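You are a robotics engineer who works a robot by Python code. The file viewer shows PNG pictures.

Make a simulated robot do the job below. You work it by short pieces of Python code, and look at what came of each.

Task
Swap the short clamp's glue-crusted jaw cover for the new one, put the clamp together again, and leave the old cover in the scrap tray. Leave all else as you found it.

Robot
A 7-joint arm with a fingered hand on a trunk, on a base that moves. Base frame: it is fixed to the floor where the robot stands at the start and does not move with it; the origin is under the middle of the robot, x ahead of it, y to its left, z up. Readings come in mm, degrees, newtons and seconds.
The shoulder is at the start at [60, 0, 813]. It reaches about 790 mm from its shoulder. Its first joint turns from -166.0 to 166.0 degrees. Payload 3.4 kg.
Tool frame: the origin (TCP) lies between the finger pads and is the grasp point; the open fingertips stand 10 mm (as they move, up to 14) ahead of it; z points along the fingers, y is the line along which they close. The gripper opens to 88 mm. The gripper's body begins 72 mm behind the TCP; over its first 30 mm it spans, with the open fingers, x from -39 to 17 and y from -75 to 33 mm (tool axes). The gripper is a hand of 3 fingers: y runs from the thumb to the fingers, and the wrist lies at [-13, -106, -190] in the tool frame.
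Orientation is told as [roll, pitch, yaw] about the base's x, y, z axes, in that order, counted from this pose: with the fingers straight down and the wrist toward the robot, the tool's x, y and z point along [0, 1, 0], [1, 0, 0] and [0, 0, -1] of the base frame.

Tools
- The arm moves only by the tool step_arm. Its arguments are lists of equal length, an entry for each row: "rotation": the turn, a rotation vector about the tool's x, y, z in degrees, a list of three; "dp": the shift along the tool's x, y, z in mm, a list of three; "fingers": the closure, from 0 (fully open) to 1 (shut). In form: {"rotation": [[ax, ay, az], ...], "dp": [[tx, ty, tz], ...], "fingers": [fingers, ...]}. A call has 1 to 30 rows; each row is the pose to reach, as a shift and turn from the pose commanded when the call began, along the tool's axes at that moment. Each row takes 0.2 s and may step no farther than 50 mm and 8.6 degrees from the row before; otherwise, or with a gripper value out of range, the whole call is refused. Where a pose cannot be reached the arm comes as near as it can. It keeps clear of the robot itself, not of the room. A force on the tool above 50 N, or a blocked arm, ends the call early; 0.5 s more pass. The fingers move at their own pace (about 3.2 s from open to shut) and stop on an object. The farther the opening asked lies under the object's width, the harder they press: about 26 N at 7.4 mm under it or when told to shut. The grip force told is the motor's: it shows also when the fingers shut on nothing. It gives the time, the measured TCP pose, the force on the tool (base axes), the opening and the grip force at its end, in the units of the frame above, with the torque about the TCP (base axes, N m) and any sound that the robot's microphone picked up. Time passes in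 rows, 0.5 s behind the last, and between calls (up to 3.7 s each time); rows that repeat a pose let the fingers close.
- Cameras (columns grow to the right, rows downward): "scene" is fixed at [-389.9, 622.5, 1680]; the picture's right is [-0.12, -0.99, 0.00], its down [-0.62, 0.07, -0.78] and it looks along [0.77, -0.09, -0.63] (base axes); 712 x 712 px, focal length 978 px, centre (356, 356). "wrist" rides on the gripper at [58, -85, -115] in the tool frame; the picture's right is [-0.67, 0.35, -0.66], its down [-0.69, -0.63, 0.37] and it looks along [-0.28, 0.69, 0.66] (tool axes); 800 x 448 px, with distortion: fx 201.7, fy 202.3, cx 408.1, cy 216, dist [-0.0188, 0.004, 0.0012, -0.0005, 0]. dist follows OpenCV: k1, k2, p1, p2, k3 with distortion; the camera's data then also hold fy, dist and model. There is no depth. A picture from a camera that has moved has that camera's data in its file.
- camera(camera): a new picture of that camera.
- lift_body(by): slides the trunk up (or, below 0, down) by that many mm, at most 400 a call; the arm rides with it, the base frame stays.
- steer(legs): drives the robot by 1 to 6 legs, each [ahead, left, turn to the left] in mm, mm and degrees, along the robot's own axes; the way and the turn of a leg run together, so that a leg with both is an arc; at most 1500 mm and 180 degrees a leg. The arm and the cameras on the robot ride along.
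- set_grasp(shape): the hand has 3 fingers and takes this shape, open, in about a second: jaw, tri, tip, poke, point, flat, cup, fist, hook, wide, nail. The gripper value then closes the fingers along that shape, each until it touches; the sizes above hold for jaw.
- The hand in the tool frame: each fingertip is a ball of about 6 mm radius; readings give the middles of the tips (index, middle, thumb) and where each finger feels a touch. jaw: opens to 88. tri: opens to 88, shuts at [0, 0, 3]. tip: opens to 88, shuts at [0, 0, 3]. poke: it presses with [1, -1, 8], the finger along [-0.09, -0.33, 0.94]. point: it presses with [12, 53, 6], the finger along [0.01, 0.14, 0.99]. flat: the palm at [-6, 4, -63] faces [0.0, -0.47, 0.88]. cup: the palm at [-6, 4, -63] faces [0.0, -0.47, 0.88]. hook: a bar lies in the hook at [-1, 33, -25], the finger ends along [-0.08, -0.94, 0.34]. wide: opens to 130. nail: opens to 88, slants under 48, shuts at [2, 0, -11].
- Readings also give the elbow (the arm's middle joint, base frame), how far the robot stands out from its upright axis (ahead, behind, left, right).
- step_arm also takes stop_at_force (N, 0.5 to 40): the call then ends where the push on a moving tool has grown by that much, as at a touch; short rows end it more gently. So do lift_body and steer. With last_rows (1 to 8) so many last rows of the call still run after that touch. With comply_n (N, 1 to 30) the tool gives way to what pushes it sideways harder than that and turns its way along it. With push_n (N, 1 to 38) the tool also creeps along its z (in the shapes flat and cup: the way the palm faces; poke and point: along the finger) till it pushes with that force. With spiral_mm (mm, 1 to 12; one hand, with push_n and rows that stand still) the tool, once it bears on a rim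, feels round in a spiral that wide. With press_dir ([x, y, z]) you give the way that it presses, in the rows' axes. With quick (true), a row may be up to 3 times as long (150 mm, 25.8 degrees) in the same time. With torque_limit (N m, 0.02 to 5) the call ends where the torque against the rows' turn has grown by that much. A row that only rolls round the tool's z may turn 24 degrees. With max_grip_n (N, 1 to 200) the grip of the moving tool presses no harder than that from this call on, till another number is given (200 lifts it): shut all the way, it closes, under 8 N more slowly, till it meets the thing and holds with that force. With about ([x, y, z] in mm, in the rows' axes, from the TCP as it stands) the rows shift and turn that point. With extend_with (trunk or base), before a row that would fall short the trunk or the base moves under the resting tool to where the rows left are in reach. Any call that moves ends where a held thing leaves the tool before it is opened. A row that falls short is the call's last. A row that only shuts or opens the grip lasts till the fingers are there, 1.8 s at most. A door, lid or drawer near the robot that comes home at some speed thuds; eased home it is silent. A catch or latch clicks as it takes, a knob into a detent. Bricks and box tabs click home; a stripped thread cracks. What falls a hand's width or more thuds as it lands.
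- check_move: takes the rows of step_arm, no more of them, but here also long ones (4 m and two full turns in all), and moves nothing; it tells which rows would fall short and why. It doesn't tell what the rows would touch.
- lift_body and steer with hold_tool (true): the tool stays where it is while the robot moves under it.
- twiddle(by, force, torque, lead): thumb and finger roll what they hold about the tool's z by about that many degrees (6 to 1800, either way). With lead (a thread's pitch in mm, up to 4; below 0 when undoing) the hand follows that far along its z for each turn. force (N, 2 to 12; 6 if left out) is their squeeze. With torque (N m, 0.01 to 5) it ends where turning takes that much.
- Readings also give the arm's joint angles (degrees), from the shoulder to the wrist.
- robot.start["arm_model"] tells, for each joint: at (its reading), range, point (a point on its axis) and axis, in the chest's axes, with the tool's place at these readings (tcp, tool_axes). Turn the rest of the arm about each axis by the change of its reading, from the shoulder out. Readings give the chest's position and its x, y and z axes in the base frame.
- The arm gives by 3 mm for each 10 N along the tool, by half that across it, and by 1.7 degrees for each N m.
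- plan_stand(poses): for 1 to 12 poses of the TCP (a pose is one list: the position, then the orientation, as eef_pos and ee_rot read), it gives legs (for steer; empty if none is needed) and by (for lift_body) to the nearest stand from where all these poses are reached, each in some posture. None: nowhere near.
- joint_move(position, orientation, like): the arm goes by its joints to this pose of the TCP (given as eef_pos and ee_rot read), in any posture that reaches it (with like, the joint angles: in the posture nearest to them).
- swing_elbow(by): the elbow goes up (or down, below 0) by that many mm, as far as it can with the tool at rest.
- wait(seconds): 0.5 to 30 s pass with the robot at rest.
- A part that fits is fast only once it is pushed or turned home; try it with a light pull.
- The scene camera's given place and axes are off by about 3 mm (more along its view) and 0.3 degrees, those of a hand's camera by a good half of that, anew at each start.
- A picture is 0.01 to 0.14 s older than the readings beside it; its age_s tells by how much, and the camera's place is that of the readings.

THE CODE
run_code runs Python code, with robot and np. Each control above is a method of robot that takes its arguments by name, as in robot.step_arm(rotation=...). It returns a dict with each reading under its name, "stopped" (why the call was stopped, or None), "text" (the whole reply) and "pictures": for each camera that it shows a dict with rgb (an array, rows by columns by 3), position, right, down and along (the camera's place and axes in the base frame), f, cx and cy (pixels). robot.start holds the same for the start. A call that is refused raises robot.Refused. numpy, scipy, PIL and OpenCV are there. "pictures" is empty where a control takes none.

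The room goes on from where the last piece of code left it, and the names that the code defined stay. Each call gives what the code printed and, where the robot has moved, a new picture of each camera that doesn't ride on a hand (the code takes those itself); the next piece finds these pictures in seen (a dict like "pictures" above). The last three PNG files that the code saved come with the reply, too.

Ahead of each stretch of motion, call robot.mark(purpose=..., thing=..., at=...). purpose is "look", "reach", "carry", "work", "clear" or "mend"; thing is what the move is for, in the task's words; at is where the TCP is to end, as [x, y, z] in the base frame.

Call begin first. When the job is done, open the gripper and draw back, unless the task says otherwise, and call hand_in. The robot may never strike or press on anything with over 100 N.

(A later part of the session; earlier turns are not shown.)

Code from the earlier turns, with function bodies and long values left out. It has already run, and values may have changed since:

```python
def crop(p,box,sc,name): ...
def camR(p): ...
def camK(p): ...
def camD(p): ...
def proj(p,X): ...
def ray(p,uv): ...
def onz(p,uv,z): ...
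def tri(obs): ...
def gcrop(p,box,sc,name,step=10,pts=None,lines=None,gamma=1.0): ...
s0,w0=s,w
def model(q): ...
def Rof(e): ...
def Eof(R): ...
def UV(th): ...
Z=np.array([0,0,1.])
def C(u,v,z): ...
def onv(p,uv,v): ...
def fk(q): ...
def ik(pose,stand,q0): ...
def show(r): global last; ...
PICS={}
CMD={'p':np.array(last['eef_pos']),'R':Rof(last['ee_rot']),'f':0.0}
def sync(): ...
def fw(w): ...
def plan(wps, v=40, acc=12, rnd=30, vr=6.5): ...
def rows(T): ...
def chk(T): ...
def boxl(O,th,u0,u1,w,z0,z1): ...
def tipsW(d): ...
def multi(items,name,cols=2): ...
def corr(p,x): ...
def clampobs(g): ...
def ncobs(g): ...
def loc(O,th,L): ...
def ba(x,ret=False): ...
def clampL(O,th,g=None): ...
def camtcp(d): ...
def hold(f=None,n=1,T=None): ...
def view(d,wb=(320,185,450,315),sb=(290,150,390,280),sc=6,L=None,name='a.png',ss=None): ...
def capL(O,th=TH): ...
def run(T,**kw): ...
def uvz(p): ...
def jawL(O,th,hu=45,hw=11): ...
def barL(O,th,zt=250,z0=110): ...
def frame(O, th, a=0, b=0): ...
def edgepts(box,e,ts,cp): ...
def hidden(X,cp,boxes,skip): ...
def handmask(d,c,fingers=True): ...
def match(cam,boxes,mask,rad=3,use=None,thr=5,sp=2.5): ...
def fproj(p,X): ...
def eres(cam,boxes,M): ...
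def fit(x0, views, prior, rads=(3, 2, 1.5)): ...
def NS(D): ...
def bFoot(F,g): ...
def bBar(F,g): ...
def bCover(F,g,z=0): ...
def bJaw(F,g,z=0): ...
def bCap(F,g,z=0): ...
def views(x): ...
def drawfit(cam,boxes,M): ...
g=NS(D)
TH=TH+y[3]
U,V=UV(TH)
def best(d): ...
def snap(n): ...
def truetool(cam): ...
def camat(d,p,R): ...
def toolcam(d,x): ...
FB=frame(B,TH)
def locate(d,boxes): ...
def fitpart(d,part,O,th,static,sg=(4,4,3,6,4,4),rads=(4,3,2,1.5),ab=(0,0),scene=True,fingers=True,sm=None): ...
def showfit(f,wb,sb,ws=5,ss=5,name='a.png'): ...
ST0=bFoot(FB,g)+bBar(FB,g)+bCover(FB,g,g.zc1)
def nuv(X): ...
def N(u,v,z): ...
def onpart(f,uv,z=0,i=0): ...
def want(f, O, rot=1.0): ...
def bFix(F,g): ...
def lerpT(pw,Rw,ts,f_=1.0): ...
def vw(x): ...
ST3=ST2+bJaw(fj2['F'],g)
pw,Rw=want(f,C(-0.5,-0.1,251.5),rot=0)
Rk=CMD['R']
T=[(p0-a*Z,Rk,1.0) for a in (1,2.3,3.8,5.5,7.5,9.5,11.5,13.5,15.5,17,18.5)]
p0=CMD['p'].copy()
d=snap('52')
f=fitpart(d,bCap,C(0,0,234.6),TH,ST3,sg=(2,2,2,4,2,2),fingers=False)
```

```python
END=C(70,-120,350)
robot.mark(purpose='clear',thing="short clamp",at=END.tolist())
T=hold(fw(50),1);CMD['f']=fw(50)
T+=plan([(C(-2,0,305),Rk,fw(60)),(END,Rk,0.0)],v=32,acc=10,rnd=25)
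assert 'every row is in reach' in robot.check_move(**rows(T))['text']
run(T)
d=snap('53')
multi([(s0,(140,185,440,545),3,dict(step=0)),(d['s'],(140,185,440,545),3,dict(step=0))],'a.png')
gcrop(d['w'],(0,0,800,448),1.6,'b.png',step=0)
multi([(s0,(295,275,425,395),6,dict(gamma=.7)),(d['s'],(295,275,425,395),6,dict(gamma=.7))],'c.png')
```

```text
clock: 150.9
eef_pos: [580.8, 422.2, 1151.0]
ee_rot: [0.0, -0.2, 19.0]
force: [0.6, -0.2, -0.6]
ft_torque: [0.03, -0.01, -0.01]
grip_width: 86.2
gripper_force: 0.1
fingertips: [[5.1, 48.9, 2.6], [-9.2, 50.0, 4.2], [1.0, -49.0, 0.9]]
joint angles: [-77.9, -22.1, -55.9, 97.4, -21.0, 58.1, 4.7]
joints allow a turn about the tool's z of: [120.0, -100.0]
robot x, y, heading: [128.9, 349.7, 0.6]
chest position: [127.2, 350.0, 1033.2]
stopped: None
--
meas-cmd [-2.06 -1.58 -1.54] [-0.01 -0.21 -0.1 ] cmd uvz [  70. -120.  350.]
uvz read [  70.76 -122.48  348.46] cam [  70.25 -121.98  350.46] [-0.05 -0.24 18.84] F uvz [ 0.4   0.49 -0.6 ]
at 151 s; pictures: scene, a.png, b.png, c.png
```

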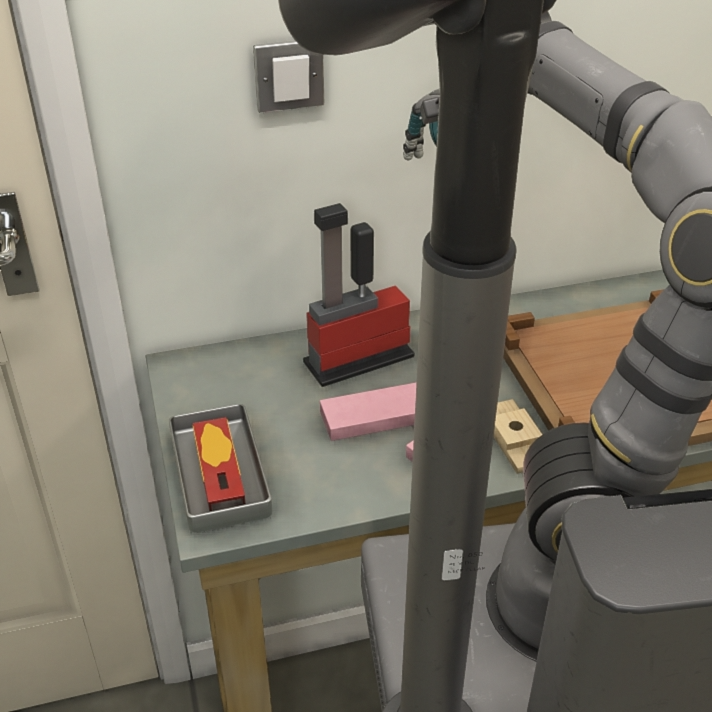

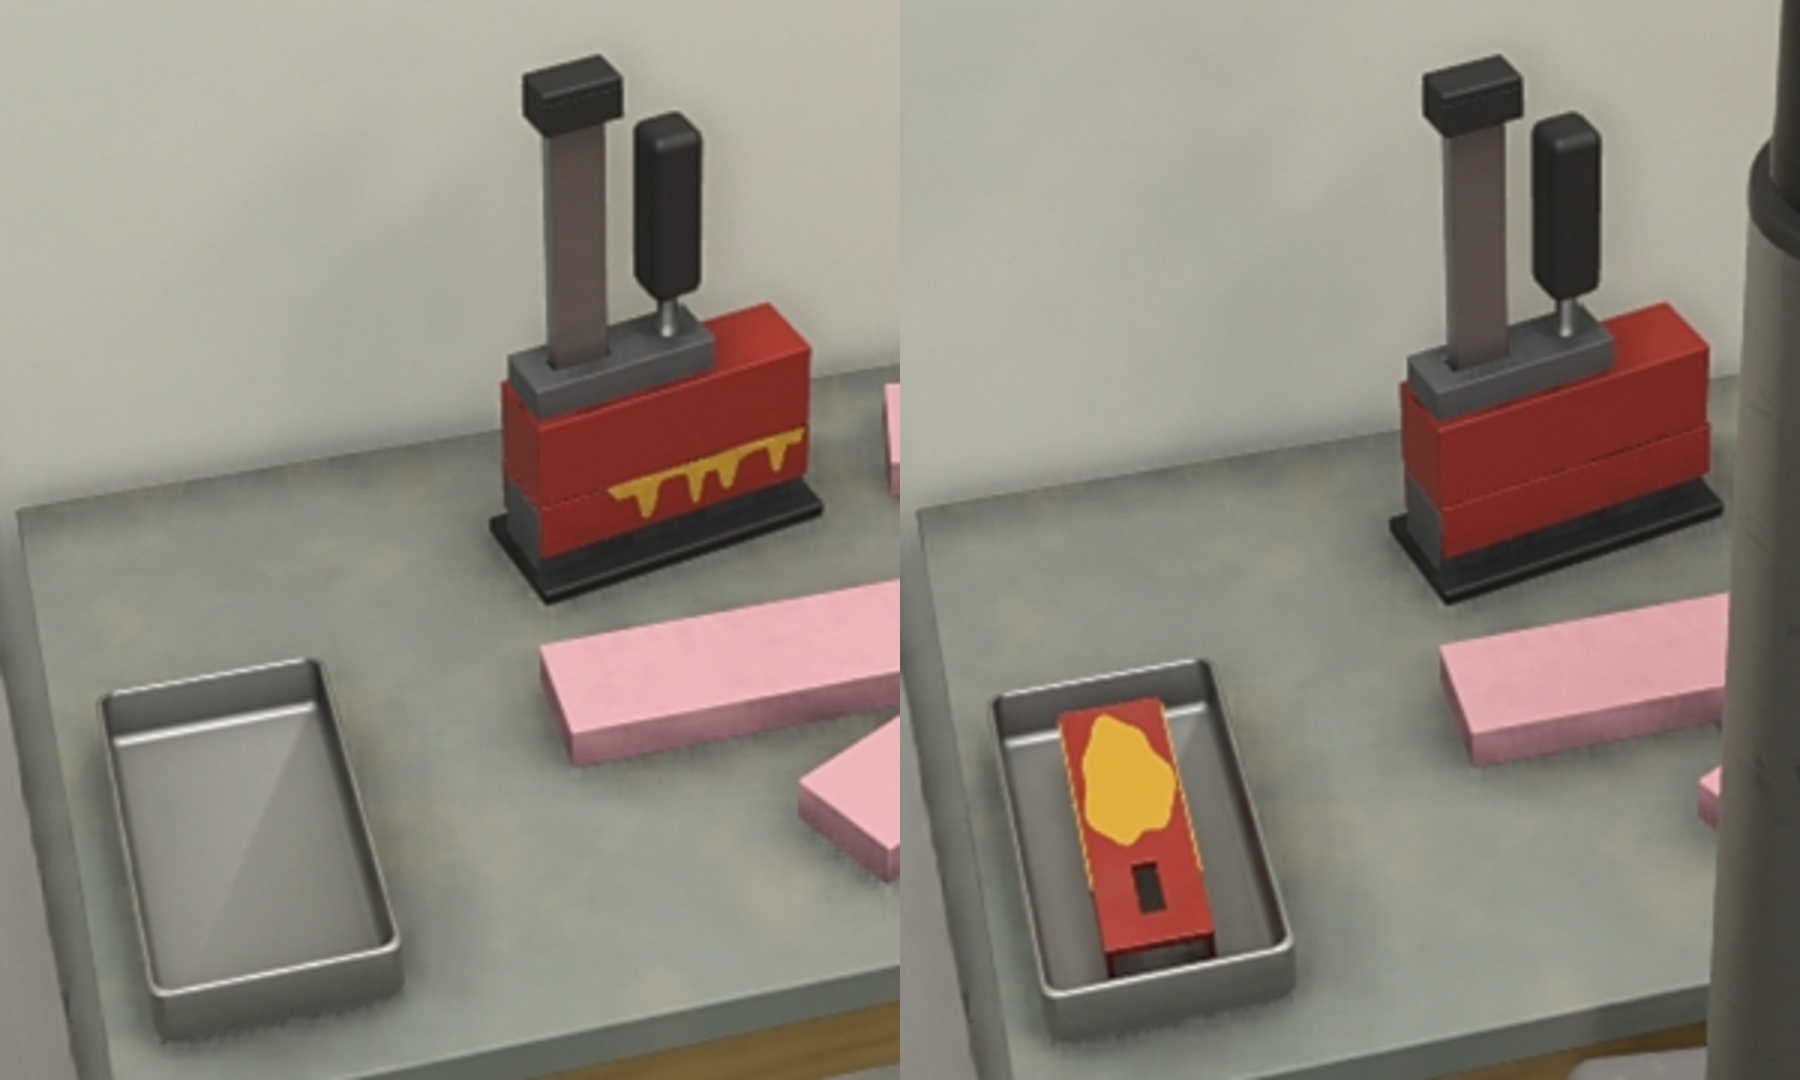

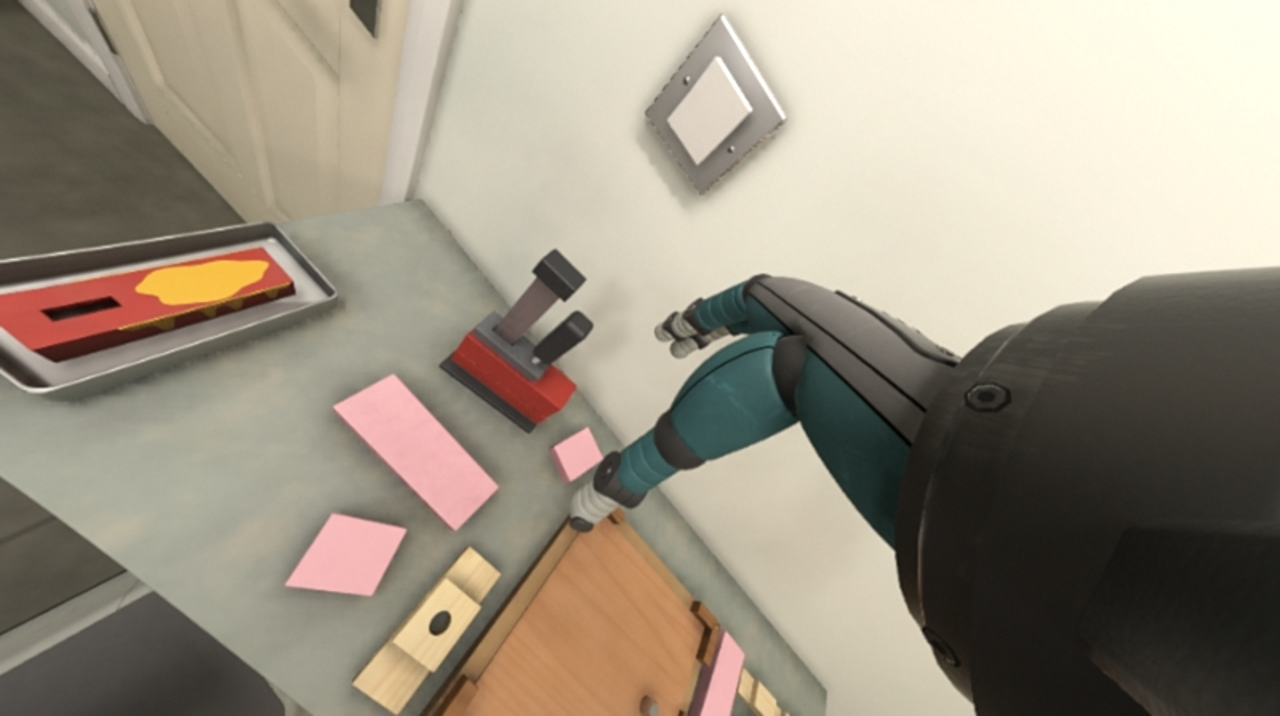

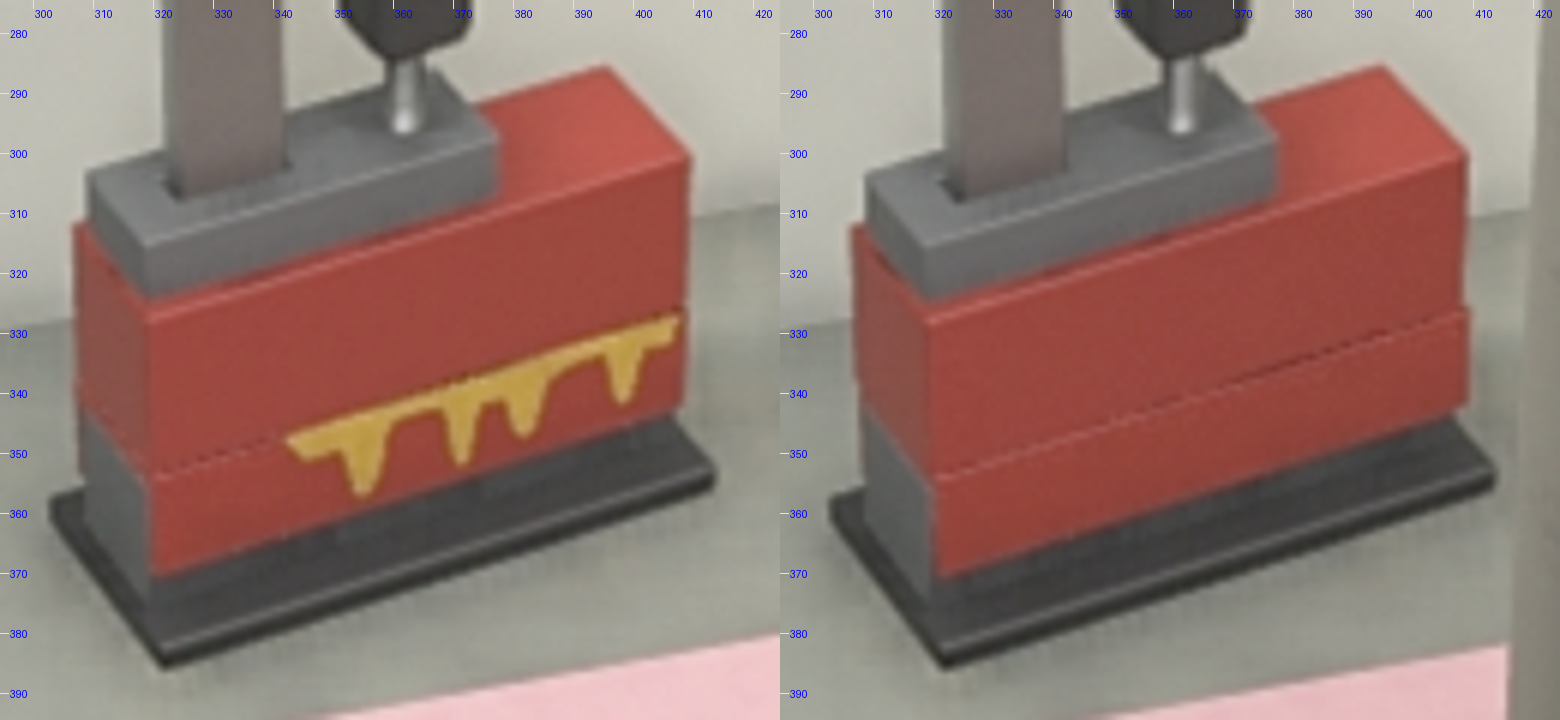

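Request:
hand_in()

```text
Handed in.
```

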